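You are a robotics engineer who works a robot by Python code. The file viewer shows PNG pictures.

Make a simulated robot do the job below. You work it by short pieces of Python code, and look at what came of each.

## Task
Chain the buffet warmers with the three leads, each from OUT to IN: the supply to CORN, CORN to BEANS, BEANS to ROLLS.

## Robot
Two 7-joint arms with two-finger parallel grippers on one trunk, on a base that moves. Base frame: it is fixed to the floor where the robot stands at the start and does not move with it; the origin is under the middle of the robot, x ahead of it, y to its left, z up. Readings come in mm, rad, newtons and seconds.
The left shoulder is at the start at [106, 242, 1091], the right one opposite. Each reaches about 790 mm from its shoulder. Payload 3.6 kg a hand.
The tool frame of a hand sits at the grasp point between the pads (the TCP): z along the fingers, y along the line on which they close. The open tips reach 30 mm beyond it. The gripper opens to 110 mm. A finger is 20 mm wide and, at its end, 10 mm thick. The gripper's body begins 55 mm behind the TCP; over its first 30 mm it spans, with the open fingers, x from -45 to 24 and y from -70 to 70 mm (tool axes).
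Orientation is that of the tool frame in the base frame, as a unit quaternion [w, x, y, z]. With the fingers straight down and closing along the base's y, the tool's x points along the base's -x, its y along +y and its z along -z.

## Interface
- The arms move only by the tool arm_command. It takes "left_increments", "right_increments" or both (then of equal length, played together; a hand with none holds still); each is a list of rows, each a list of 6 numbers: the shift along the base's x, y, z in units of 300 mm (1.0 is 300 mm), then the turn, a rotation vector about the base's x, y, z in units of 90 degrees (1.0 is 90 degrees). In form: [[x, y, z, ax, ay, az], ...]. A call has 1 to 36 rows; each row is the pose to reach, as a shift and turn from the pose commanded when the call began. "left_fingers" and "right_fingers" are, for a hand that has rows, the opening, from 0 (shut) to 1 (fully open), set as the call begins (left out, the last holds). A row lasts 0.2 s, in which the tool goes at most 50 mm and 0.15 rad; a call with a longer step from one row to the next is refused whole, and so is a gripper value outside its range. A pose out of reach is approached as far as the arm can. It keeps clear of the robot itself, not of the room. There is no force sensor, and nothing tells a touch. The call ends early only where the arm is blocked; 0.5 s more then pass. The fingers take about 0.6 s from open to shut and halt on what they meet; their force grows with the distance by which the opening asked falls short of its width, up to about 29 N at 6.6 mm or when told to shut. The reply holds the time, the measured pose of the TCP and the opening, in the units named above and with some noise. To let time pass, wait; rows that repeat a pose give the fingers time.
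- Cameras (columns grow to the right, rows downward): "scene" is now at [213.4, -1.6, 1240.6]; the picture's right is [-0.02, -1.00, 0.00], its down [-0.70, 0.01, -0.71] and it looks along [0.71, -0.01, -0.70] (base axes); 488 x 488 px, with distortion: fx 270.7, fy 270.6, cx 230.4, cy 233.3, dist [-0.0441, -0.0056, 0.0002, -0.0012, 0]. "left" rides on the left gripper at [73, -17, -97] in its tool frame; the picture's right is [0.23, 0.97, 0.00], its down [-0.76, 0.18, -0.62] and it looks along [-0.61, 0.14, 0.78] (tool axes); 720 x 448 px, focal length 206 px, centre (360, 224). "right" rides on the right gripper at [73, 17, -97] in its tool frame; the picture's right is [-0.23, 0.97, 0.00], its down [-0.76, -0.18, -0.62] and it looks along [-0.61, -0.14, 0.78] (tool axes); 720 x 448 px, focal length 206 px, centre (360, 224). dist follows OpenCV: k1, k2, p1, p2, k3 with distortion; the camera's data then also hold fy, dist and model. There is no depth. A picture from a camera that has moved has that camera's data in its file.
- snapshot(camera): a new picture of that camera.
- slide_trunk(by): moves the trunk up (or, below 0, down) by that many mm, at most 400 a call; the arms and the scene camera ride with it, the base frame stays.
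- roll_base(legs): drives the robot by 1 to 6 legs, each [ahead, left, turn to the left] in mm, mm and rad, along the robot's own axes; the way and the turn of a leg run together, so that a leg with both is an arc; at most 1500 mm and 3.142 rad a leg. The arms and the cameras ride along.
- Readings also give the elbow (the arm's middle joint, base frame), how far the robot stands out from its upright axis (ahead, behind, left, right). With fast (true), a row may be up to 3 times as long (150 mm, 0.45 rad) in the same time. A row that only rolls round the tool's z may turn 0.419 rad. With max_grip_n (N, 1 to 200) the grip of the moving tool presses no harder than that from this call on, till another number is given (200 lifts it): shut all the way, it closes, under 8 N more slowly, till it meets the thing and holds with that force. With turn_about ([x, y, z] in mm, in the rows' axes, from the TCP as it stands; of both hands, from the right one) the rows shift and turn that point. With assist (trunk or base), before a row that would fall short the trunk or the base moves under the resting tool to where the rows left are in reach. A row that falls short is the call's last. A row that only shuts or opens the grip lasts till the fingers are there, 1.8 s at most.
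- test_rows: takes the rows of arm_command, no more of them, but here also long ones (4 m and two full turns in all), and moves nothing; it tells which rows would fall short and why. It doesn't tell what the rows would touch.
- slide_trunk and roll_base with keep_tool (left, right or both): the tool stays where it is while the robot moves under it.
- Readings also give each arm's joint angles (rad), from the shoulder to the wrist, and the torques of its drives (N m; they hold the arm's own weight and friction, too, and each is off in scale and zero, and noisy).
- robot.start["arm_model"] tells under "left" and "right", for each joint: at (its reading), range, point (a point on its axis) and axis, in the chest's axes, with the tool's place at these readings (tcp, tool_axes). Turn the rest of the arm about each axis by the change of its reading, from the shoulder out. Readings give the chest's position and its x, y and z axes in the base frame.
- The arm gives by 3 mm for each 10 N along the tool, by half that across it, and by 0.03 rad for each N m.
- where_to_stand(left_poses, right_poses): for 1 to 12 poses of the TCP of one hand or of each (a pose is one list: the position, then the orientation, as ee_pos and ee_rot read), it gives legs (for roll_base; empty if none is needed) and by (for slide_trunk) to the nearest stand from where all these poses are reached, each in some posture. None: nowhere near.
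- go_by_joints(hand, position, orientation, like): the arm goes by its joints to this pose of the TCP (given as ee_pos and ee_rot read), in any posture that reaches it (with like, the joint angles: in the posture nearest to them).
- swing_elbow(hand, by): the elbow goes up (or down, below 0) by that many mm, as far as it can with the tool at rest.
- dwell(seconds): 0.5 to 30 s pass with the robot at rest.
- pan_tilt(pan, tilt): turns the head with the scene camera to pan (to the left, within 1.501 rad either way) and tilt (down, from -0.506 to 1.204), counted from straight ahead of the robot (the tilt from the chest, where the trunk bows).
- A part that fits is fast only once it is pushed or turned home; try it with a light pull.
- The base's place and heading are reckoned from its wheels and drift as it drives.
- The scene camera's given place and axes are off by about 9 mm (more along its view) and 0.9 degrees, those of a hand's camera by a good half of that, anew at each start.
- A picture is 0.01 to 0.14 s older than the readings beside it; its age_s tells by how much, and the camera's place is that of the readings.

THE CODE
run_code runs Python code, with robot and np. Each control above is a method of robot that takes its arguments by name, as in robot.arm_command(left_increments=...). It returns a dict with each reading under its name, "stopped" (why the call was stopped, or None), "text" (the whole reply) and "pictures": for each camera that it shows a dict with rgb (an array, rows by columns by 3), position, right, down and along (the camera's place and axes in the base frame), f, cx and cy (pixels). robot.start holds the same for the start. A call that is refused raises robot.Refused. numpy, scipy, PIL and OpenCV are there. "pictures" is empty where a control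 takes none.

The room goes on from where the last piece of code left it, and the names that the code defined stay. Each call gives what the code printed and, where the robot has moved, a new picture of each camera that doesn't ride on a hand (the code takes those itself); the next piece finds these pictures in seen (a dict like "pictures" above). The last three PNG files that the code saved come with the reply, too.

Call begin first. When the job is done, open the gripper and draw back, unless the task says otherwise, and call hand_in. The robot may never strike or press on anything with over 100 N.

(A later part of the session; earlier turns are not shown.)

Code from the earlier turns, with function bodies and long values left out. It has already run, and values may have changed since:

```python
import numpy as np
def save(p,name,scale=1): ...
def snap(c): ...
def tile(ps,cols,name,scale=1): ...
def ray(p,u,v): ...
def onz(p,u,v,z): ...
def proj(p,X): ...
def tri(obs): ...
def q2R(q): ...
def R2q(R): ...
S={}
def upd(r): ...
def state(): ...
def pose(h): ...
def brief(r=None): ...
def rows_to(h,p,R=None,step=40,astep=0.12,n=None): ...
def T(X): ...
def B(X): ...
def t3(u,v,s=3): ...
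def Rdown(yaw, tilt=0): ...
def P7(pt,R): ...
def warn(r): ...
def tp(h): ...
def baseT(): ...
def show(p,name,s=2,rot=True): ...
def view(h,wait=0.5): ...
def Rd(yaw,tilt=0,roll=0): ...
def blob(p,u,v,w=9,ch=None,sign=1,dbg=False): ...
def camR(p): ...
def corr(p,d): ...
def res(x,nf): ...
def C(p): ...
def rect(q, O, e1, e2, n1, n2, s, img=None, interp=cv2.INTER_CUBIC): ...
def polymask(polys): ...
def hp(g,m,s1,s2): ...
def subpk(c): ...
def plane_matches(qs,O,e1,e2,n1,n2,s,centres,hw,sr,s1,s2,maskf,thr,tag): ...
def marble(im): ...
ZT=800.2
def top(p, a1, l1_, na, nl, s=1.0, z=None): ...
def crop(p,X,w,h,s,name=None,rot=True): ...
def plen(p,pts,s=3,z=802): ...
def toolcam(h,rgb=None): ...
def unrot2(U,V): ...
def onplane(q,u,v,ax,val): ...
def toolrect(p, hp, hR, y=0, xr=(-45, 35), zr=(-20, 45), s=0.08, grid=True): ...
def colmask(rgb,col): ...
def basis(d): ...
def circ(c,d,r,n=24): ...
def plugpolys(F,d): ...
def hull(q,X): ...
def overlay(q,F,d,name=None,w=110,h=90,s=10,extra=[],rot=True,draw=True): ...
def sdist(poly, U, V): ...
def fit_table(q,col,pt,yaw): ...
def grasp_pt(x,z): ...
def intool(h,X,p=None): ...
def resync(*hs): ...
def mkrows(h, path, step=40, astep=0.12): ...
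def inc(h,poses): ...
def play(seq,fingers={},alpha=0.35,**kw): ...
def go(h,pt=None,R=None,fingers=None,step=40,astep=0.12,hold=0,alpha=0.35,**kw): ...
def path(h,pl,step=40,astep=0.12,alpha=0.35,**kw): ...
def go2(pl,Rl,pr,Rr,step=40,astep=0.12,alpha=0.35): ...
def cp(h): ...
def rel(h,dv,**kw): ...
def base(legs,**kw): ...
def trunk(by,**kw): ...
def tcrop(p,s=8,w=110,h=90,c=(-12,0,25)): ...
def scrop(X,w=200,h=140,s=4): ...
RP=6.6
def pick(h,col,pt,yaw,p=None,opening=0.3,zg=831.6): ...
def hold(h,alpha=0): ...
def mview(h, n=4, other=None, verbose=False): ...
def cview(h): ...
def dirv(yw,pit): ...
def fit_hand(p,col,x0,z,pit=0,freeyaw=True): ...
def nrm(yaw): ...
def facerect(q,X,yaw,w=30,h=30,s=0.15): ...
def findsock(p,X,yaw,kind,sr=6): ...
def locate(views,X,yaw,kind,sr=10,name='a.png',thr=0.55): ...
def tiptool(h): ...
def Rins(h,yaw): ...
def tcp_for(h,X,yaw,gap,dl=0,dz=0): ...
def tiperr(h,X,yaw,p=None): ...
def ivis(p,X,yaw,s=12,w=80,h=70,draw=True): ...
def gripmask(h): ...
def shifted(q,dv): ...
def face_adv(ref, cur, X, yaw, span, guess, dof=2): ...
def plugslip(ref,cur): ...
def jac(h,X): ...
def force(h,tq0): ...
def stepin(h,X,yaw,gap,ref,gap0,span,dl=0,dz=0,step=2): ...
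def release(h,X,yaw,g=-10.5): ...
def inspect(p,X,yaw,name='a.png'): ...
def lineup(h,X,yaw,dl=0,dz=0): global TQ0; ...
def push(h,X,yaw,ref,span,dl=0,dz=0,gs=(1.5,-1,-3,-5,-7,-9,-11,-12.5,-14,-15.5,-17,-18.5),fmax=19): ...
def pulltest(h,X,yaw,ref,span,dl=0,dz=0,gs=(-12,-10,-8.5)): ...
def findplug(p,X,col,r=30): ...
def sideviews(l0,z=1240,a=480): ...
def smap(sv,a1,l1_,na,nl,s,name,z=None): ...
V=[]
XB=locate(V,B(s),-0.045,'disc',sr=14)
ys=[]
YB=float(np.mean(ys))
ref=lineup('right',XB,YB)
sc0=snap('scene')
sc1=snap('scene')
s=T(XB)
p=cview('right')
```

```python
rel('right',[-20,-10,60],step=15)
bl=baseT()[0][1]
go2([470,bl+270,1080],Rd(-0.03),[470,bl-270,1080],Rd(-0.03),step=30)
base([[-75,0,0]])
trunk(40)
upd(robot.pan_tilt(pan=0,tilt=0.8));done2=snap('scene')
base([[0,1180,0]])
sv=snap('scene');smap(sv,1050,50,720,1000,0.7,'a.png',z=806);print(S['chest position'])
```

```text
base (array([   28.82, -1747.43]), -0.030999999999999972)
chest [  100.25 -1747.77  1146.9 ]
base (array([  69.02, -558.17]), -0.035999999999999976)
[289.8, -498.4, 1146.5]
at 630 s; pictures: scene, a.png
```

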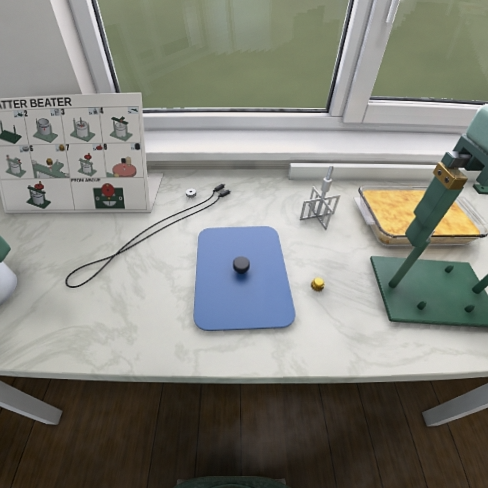

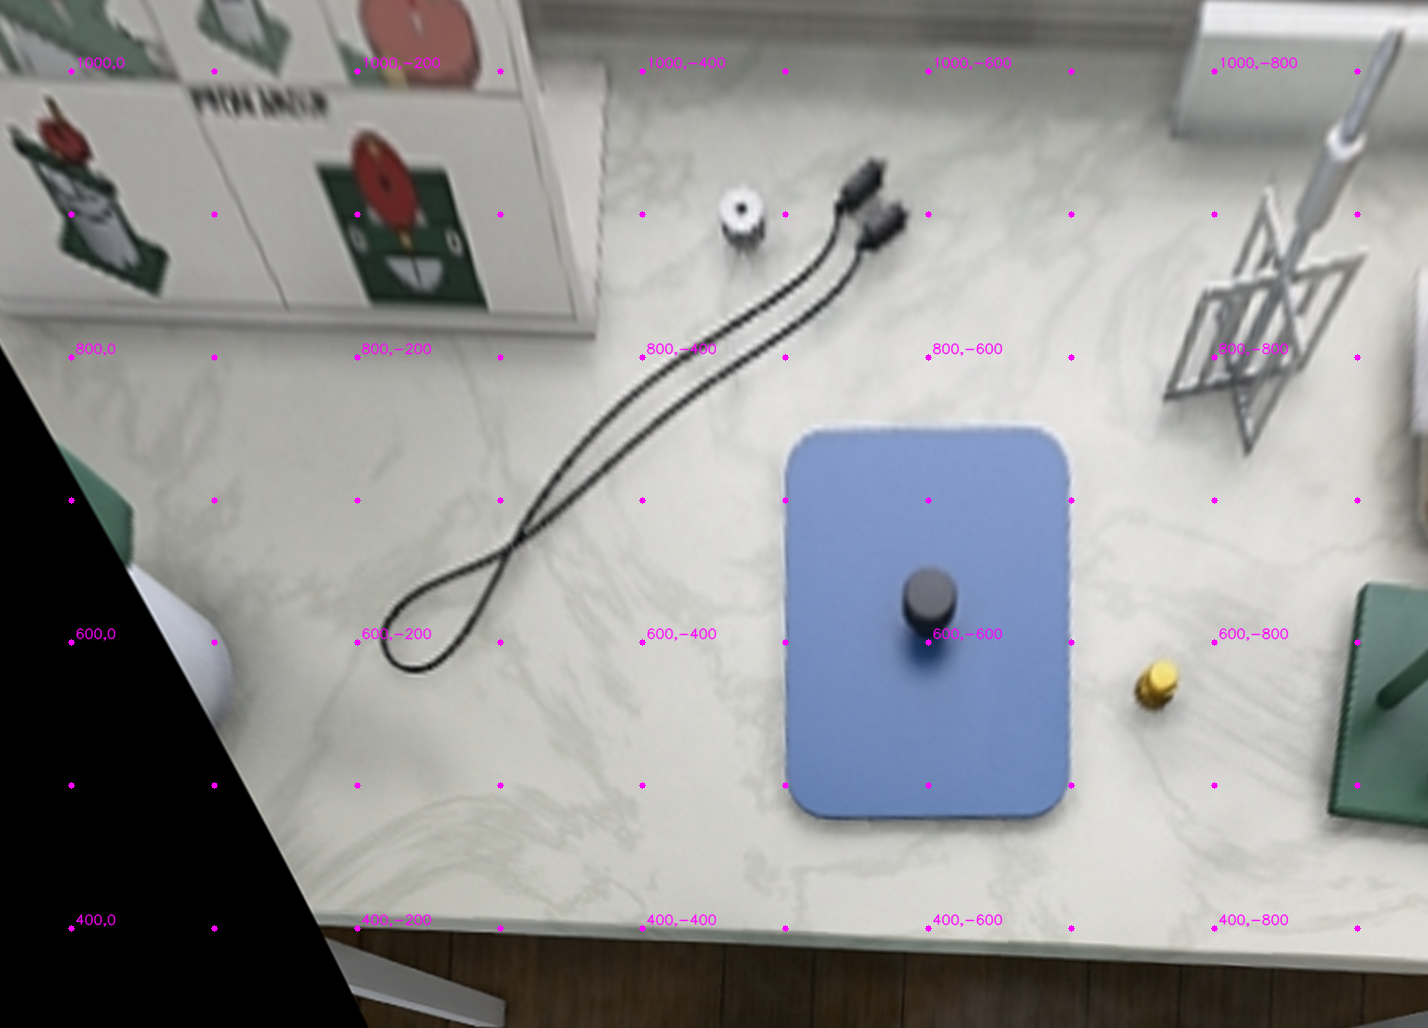

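```python
LEADCOL='black'
base([[70,0,0]])
trunk(-40)
go('left',[680,-400,1000],Rd(-0.9),fingers=0.5)
go('left',[735,-430,890],Rd(-0.9),step=20)
h1=cview('left');show(h1,'a.png');brief()
smap(h1,960,-280,340,360,0.3,'b.png',z=802)
```

```text
base (array([ 138.43, -559.68]), -0.034999999999999976)
chest [ 224.22 -561.85 1107.6 ]
t 638.2 stopped None base [291.1, -497.6, 0.252]
  left [827.5, -204.3, 888.2] [-0.002, 0.302, 0.953, 0.001] open 55.6 q [1.864, 0.48, -1.74, 1.408, 2.18, -1.737, 0.59]
  right [714.6, -651.4, 1080.6] [-0.002, -0.124, 0.992, -0.002] open 109.9 q [2.604, 1.068, -1.848, 2.232, 2.843, -2.087, 1.85]
at 638 s; pictures: scene, a.png, b.png
```

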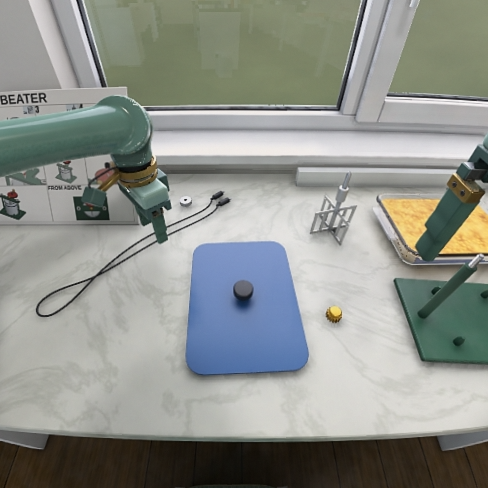

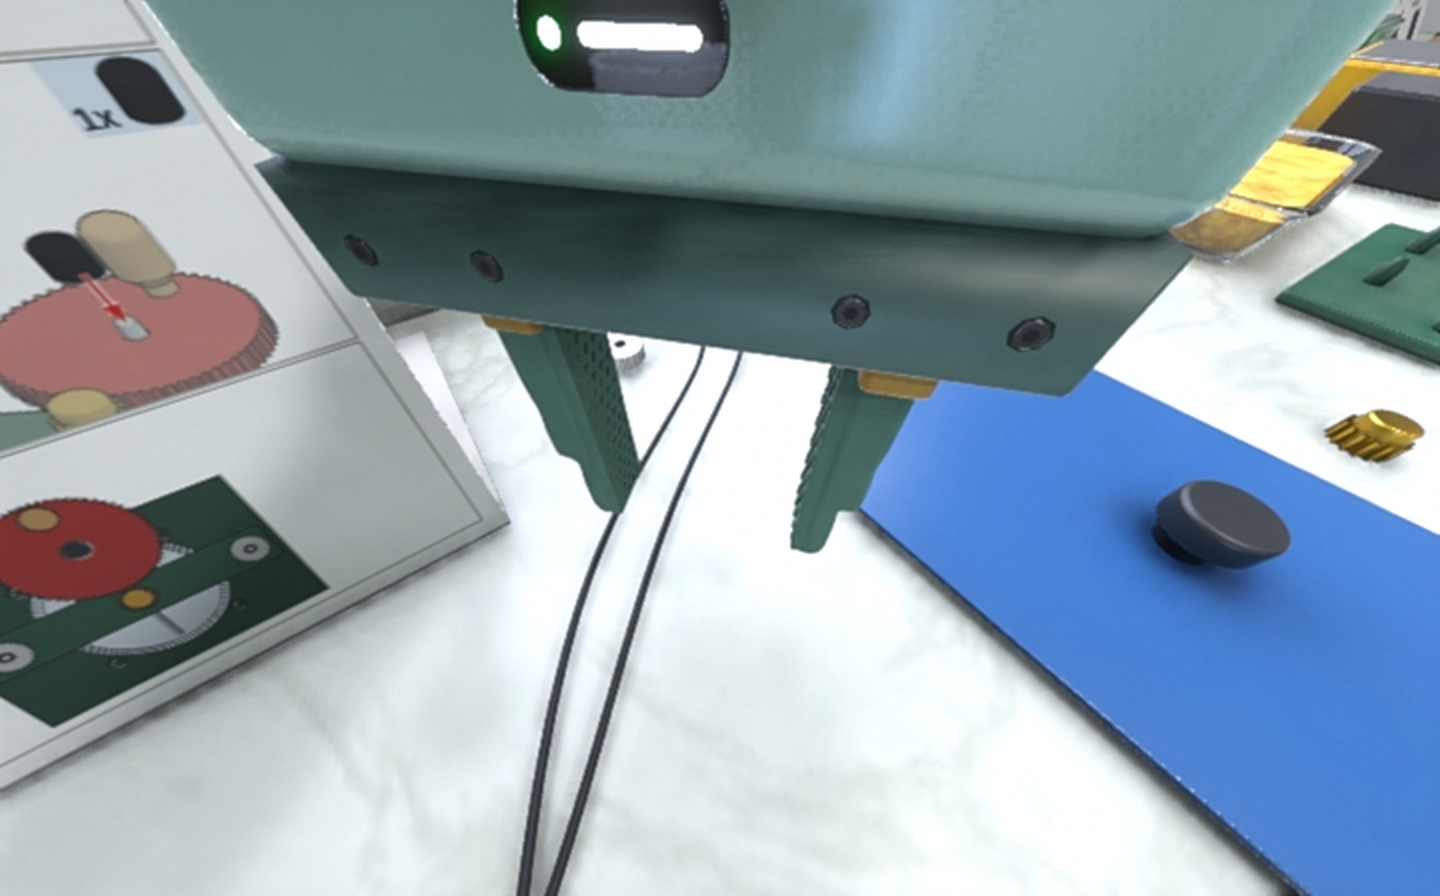

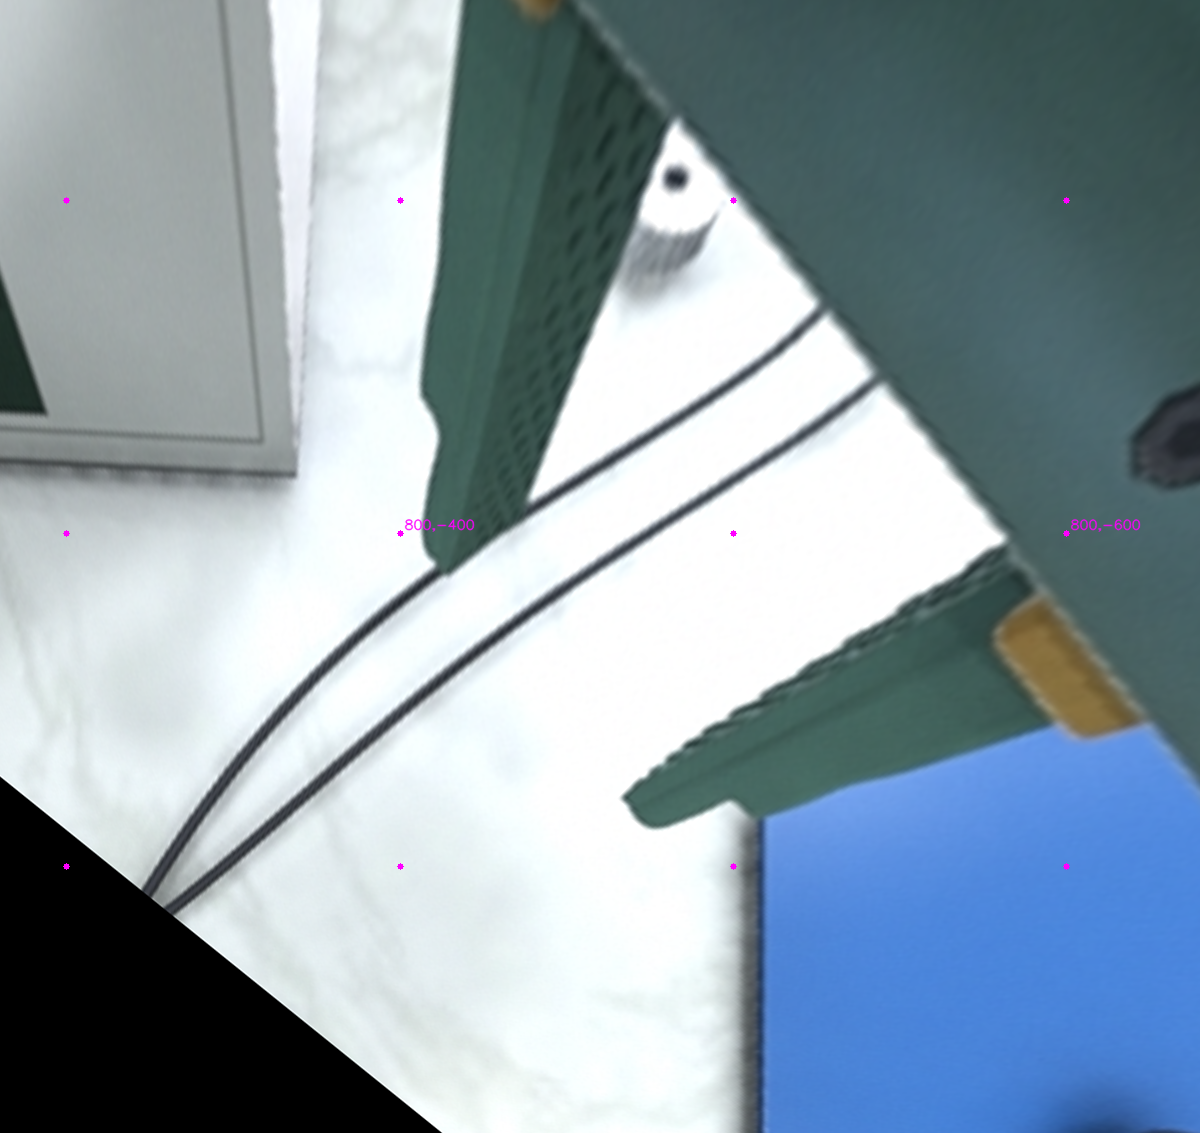

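```python
go('left',[769.5,-430,850],Rd(-0.943),fingers=0.12,step=12)
go('left',[769.5,-430,836],step=6)
p0=cview('left');TQ0=np.array(S['left_joint torques'])
go('left',[769.5,-430,830.6],step=3,alpha=0);print(tp('left'),force('left',TQ0))
go('left',fingers=0,hold=4,alpha=0,max_grip_n=10);print(S['left_opening'])
p1=cview('left')
rel('left',[-8,8,35],step=8)
p2=cview('left');print(S['left_opening'])
tile([tcrop(p0,6),tcrop(p1,6),tcrop(p2,6)],3,'a.png')
```

```text
[ 769.14 -430.33  830.6 ] [ 1.2 -0.5 -1.5]
3.8
3.8
at 646 s; pictures: scene, a.png
```

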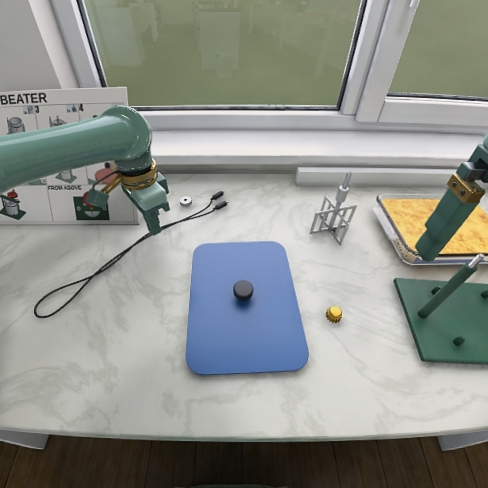

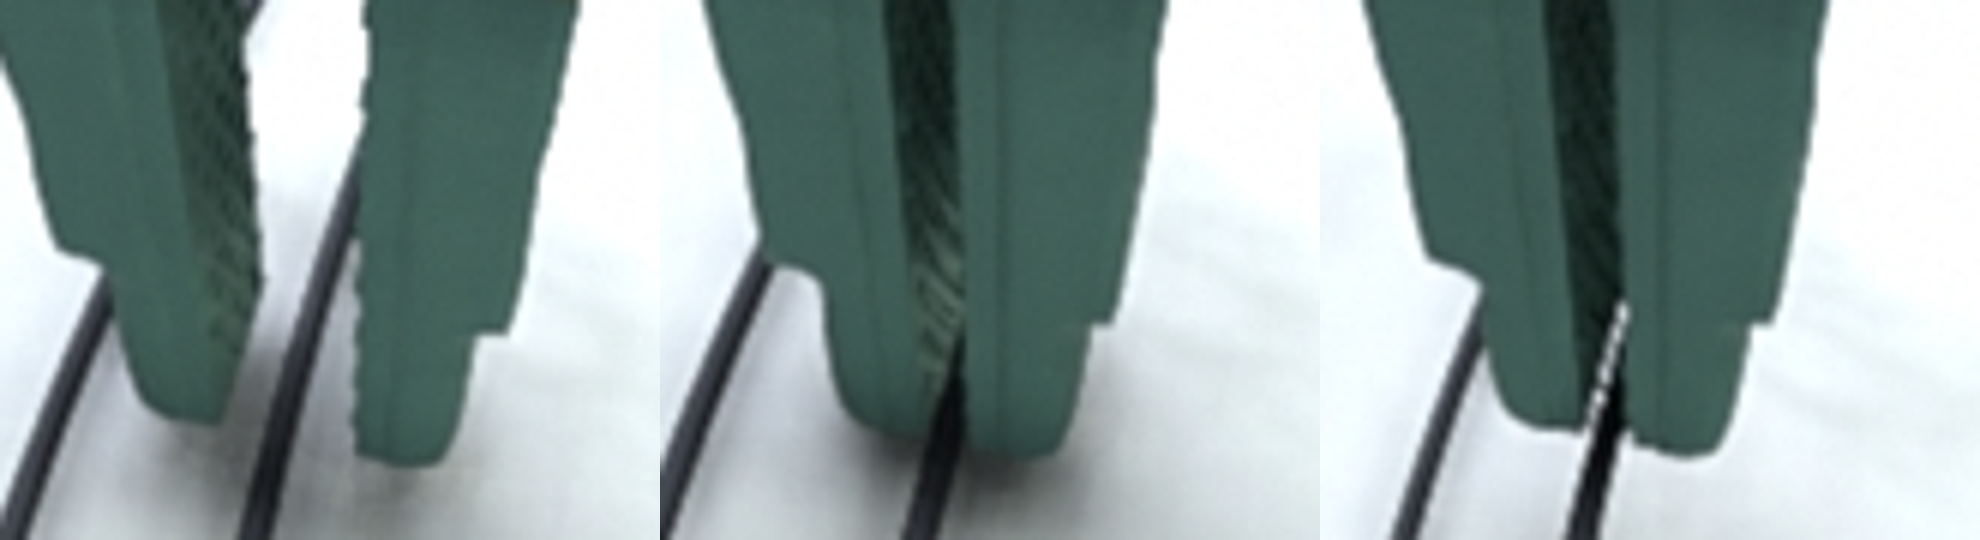

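```python
go('left',[660,-355,870],Rd(-0.7),step=12)
a=snap('scene')
go('left',[500,-375,865],Rd(-0.2),step=12)
b=snap('scene');print(S['left_opening'])
tile([a['rgb'][140:440,:300],b['rgb'][140:440,:300]],2,'a.png',3)
```

```text
3.8
at 652 s; pictures: scene, a.png
```

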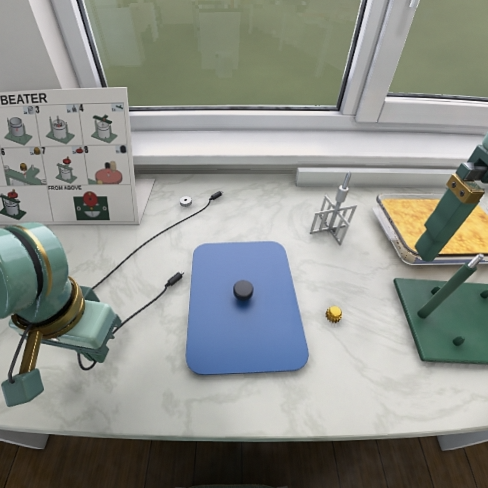

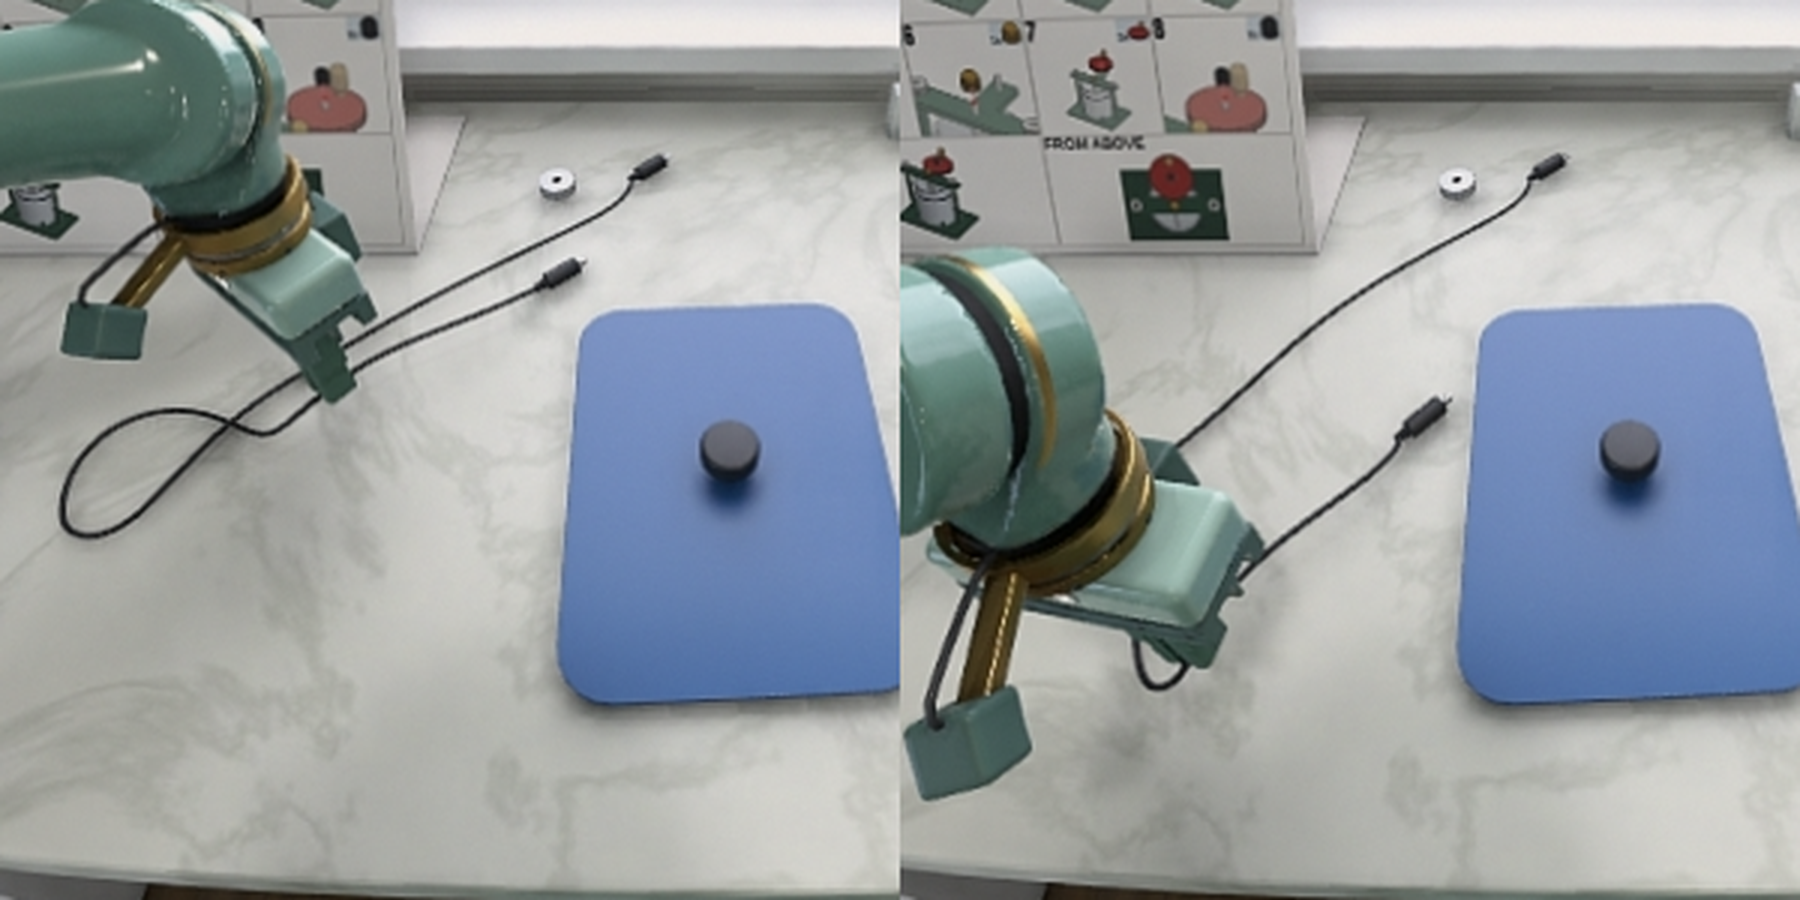

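```python
go('left',[455,-345,860],Rd(-0.4),step=12)
go('left',[452,-342,834],step=8)
go('left',fingers=0.25,hold=2)
rel('left',[0,0,90],step=15)
go('left',[735,-410,900],Rd(-0.9),fingers=0.5,step=30)
h1=cview('left');smap(h1,960,-240,400,400,0.35,'b.png',z=802)
upd(robot.pan_tilt(pan=0.35,tilt=0.85));save(snap('scene'),'a.png',2)
```

```text
!! left hand out of reach, approached as far as the arm can: row 2 (row 2: joint 4 at its end (1 is at the shoulder); short by 5.0 mm and 0.017 rad)
  !! left hand out of reach, approached as far as the arm can: row 1 (row 1: joint 4 at its end (1 is at the shoulder); short by 5.0 mm and 0.0 rad)
  !! left hand out of reach, approached as far as the arm can: row 2 (row 2: joint 4 at its end (1 is at the shoulder); short by 15.0 mm and 0.0 rad)
at 659 s; pictures: scene, b.png, a.png
```

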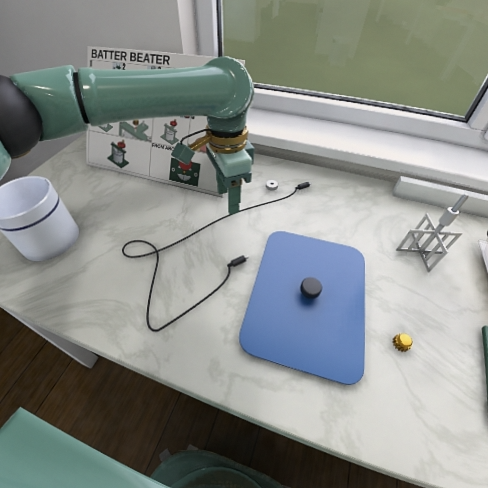

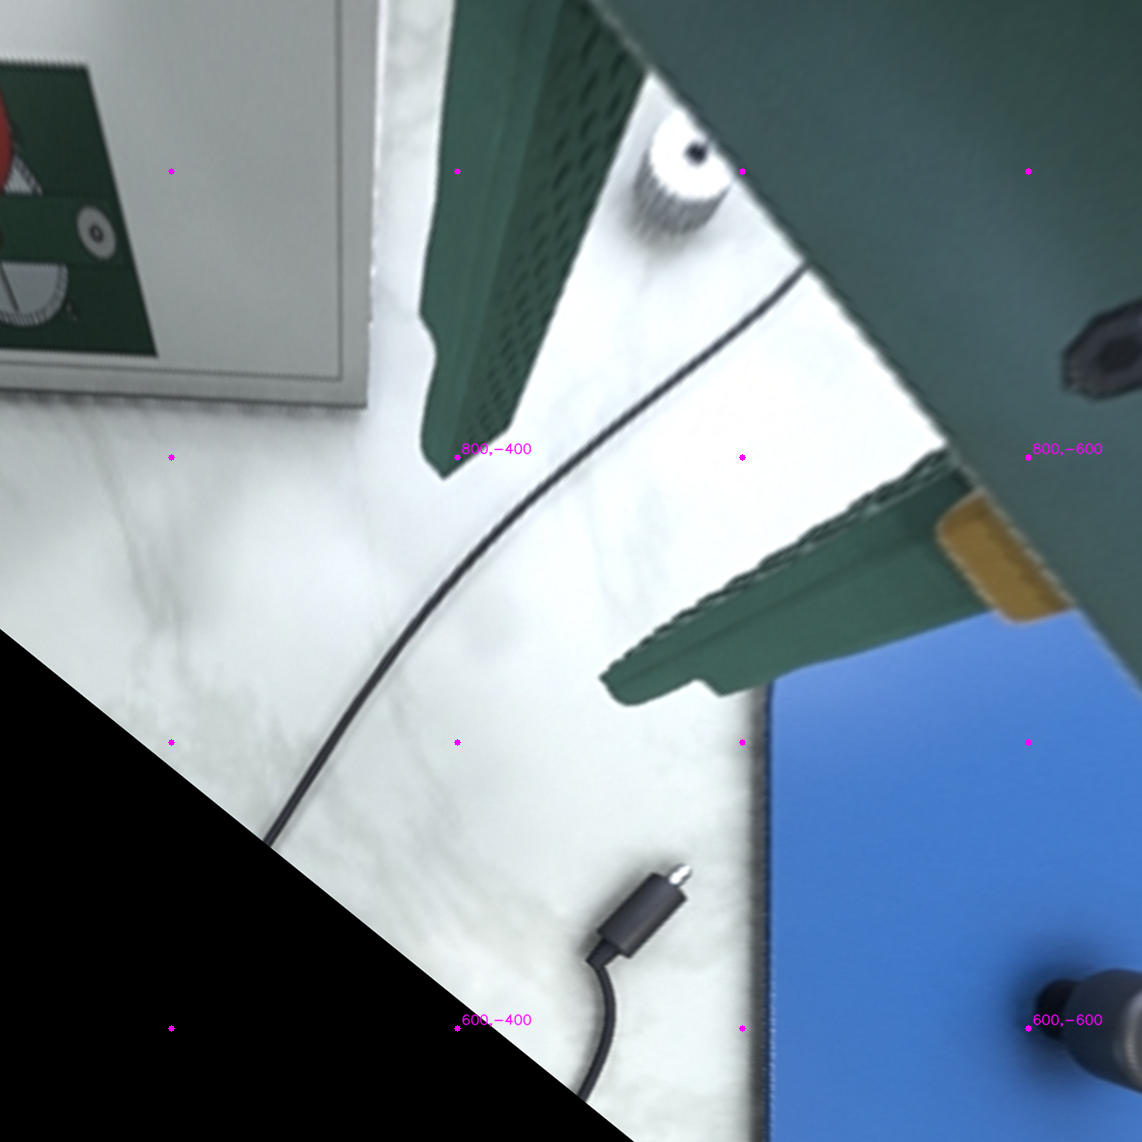

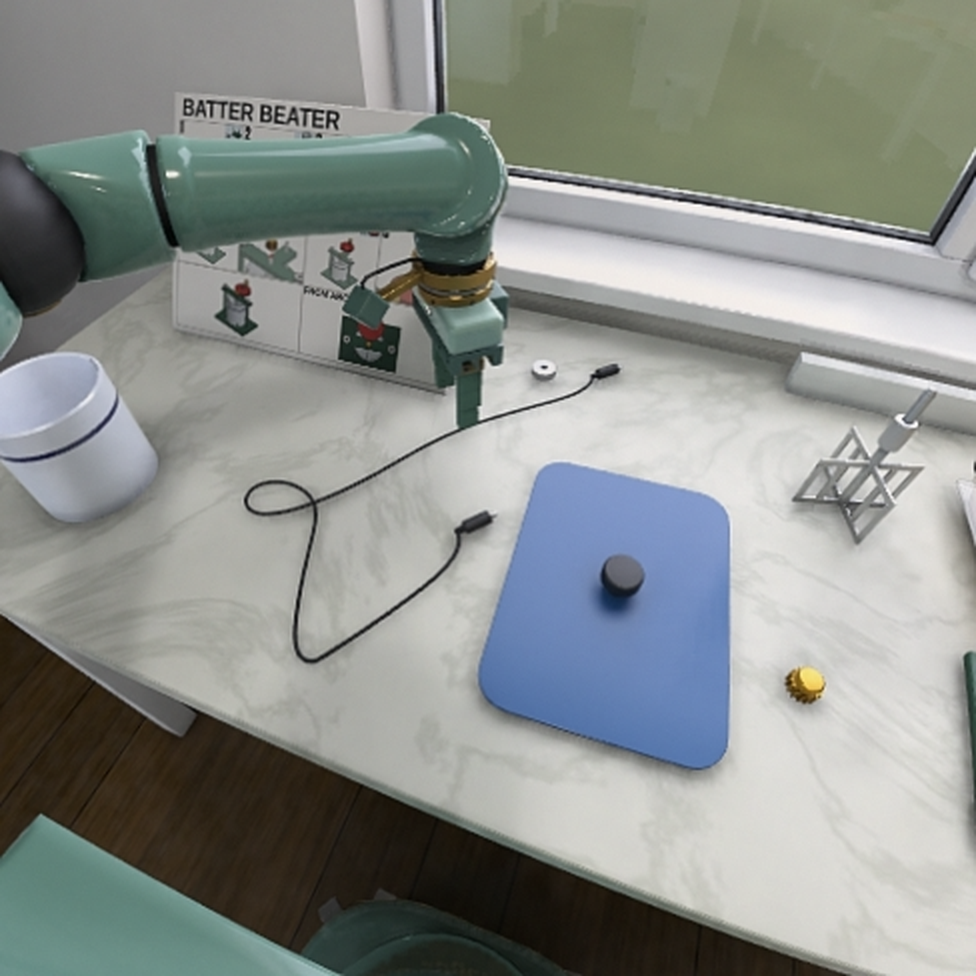

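```python
resync('left')
go('left',[750,-393,850],Rd(-0.72),fingers=0.15,step=12)
go('left',[750,-393,836],step=6)
p0=cview('left');TQ0=np.array(S['left_joint torques'])
go('left',[750,-393,830.7],step=3,alpha=0);print(tp('left'),force('left',TQ0))
go('left',fingers=0,hold=4,alpha=0,max_grip_n=10);print(S['left_opening'])
rel('left',[-8,8,35],step=8)
p2=cview('left');print(S['left_opening'])
tile([tcrop(p0,6),tcrop(p2,6)],2,'b.png')
if S['left_opening']>2:
    go('left',[650,-335,875],Rd(-0.65),step=12)
    a=snap('scene')
    go('left',[525,-240,875],Rd(-0.5),step=12)
    b=snap('scene')
    tile([a['rgb'][100:400,30:330],b['rgb'][100:400,30:330]],2,'a.png',3)
```

```text
[ 750.06 -391.85  830.9 ] [-0.7  0.3  1. ]
3.4
3.4
at 673 s; pictures: scene, b.png, a.png
```

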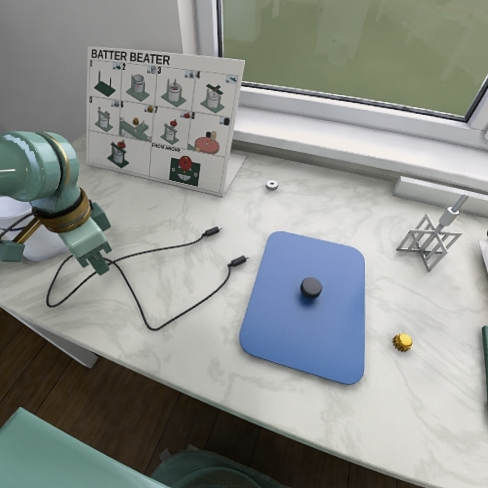

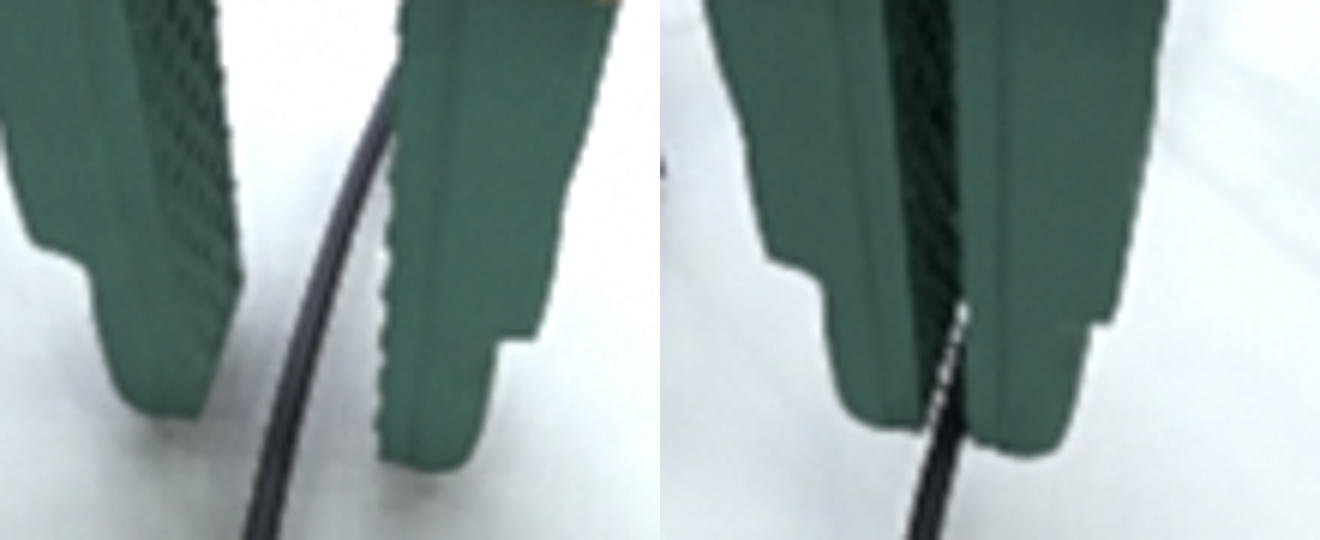

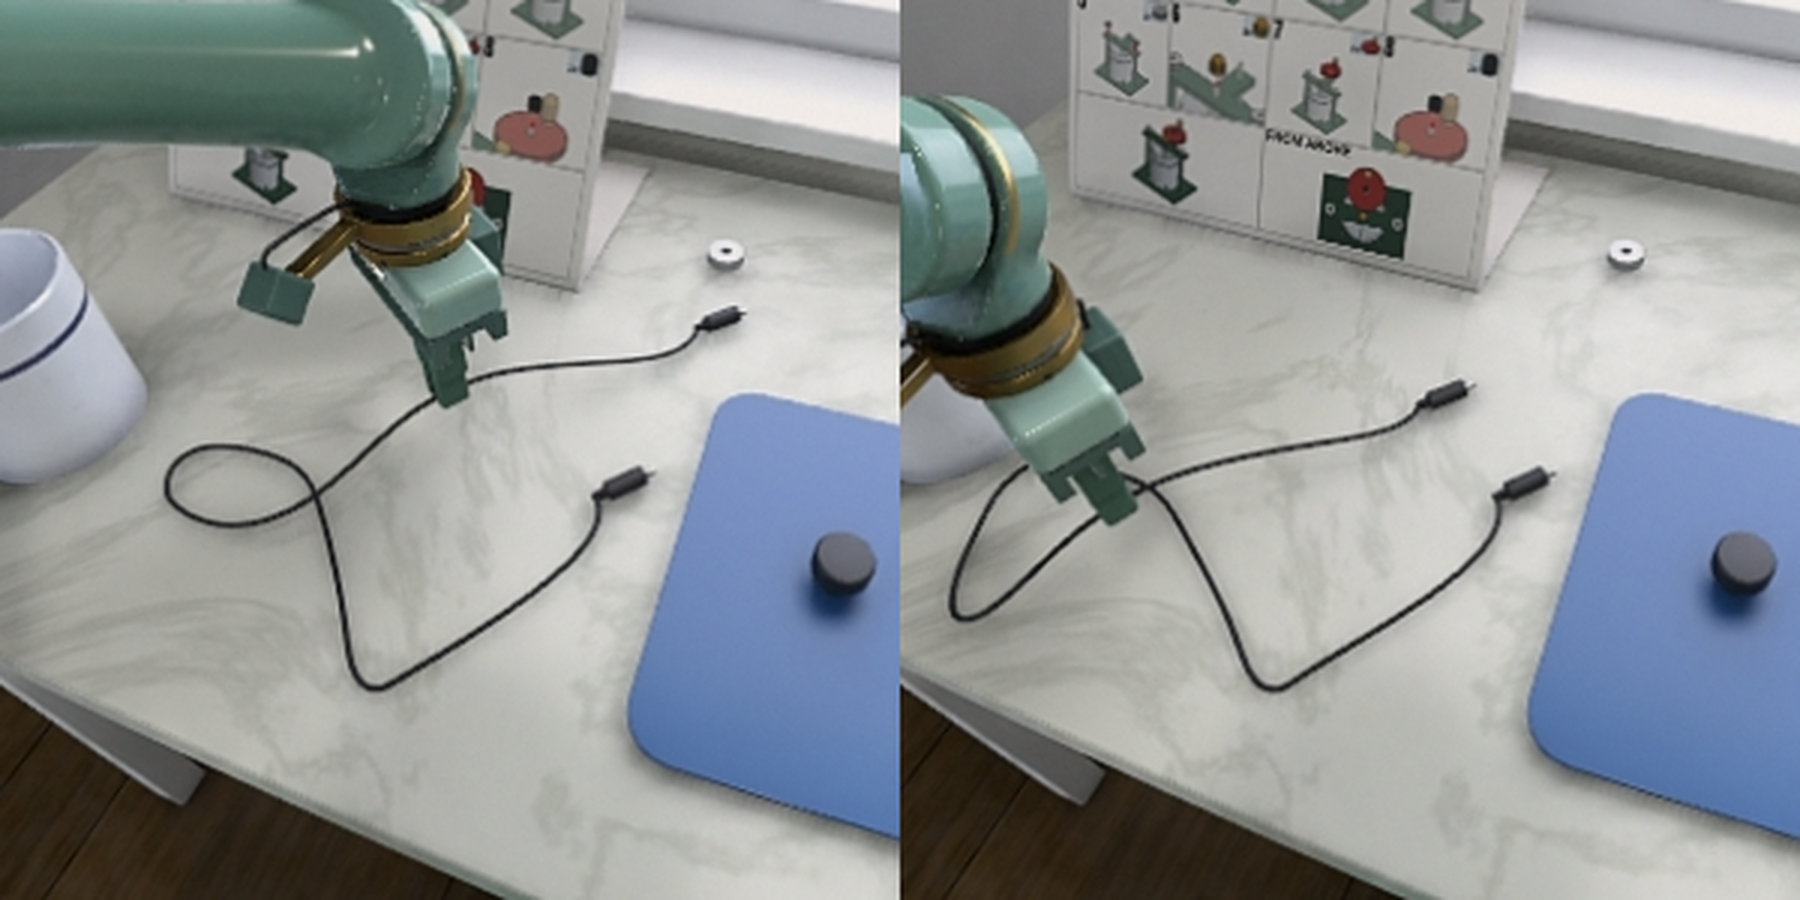

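```python
go('left',[522,-243,836],step=8)
go('left',fingers=0.25,hold=2,max_grip_n=200)
rel('left',[0,-5,90],step=15)
sv=snap('scene');X=T(onz(sv,214,230,806.8));print(X)
go('left',[X[0]-8,X[1]+8,888],Rd(-0.8),fingers=0.6,step=25)
h1=cview('left');smap(h1,800,-300,200,220,0.2,'b.png',z=ZT+RP);show(h1,'a.png')
```

```text
[ 704.23 -381.88  806.8 ]
at 681 s; pictures: scene, b.png, a.png
```

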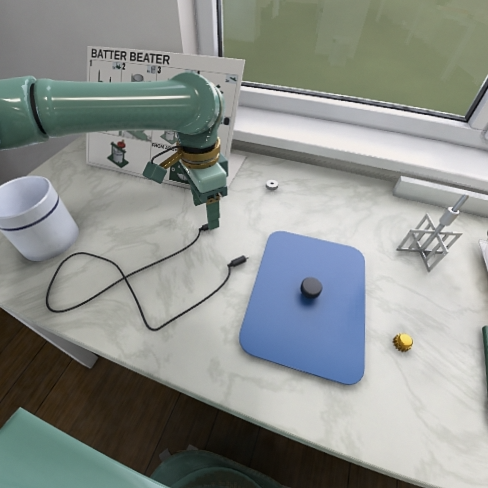

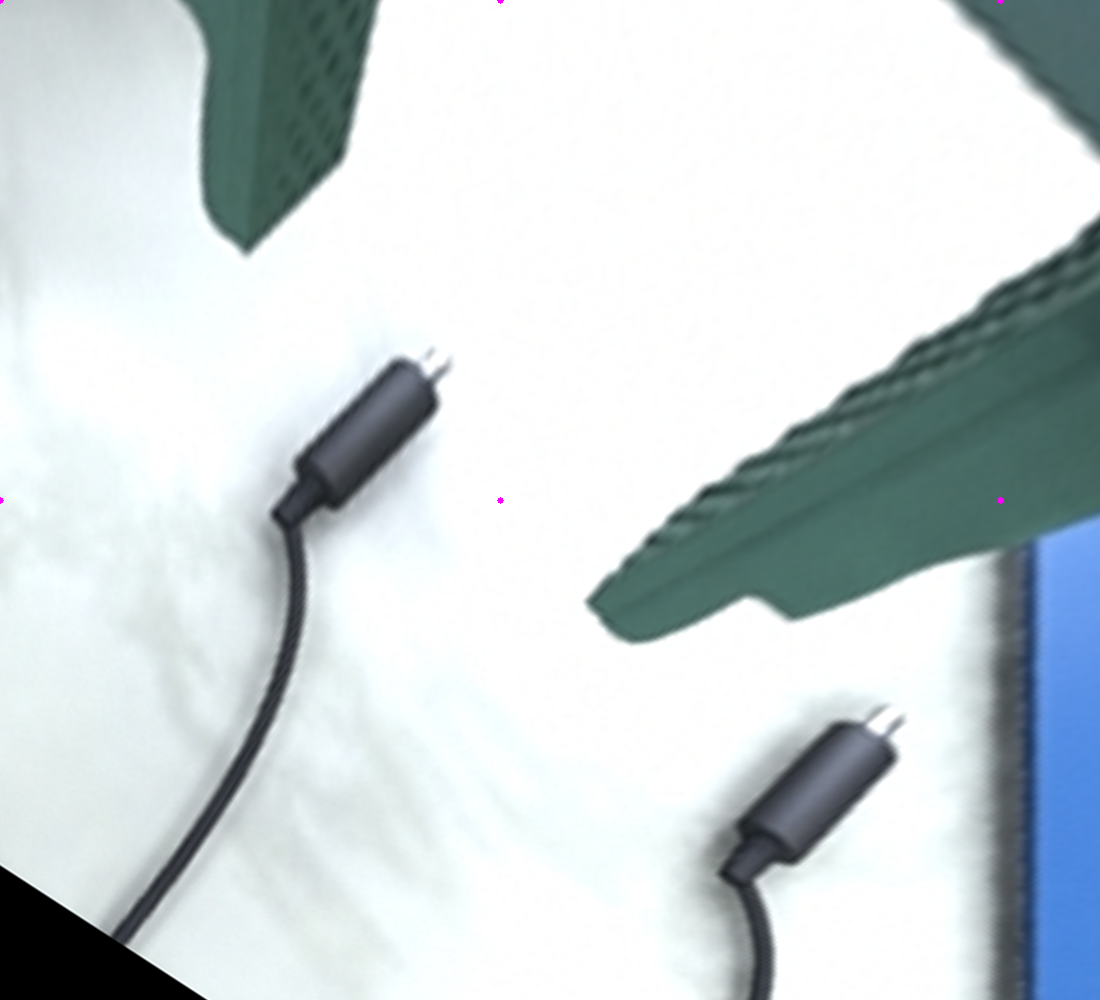

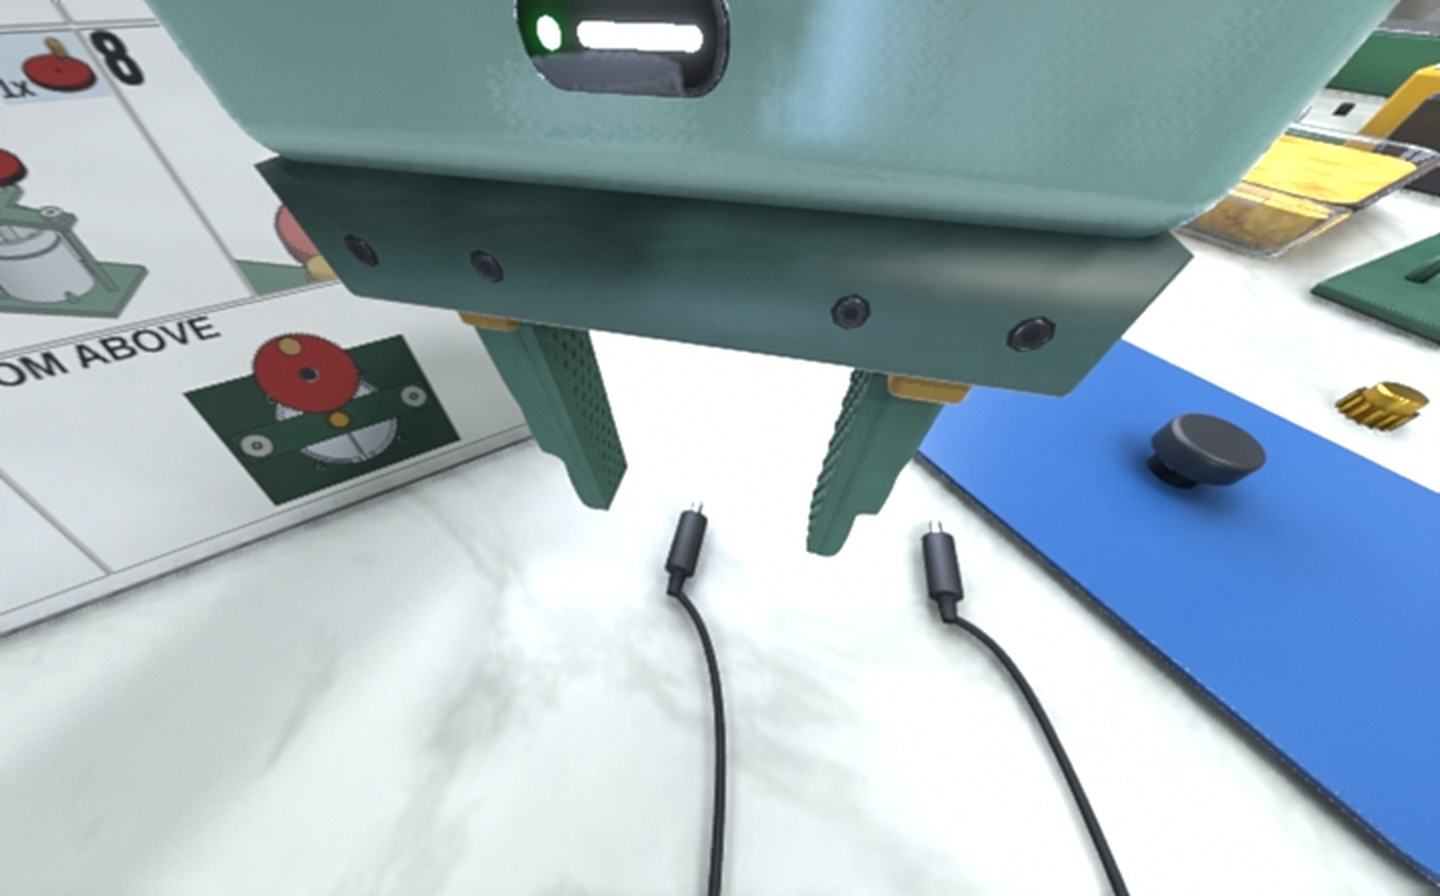

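```python
_cm=colmask
def colmask(rgb,col):
    if col!='black': return _cm(rgb,col)
    I=rgb.astype(np.float32);r,g,b=I[...,0],I[...,1],I[...,2]
    return np.clip((190-I.mean(2))/90,0,1)*np.clip(1-(g-(r+b)/2-3)/5,0,1)
gL=pick('left','black',np.array([723.4,-383.4]),-0.77,h1)
path('left',[([680,-340,930],None),([590,-240,1030],Rd(-0.2))],step=15)
print(robot.test_rows(right_increments=inc('right',mkrows('right',[([600,-520,1000],Rd(-0.77)),([640,-461,831],None)])))['text'])
go('right',[590,-560,1020],Rd(-0.5),fingers=0.6)
go('right',[636,-457,888],Rd(-0.77),step=25)
h1=cview('right');show(h1,'b.png');brief()
```

```text
fit [ 722.33 -382.53   -0.77] 0.12393562466796915
fit [ 721.42 -381.98   -0.75] 0.24873073907075258 [-16.94  -0.68  42.35]
[ 707.41 -371.03  830.8 ] [ 708.6  -370.46  831.32]
fit [ 719.66 -379.19   -0.72] 0.40709954601179316 [-14.42   2.6   24.13]
[ 708.34 -370.68  831.5 ] 12.8
12.8
every row is in reach
t 696.6 stopped None base [291.1, -497.6, 0.252]
  left [634.6, -62.3, 1030.2] [0.0, -0.044, 0.999, -0.001] open 12.8 q [2.379, 1.206, -1.848, 2.028, 2.602, -2.129, 1.386]
  right [738.2, -258.3, 886.6] [-0.002, 0.237, 0.972, -0.001] open 66.3 q [2.049, -0.25, -1.995, 1.182, 2.421, -1.463, 2.456]
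at 697 s; pictures: scene, a.png, b.png
```

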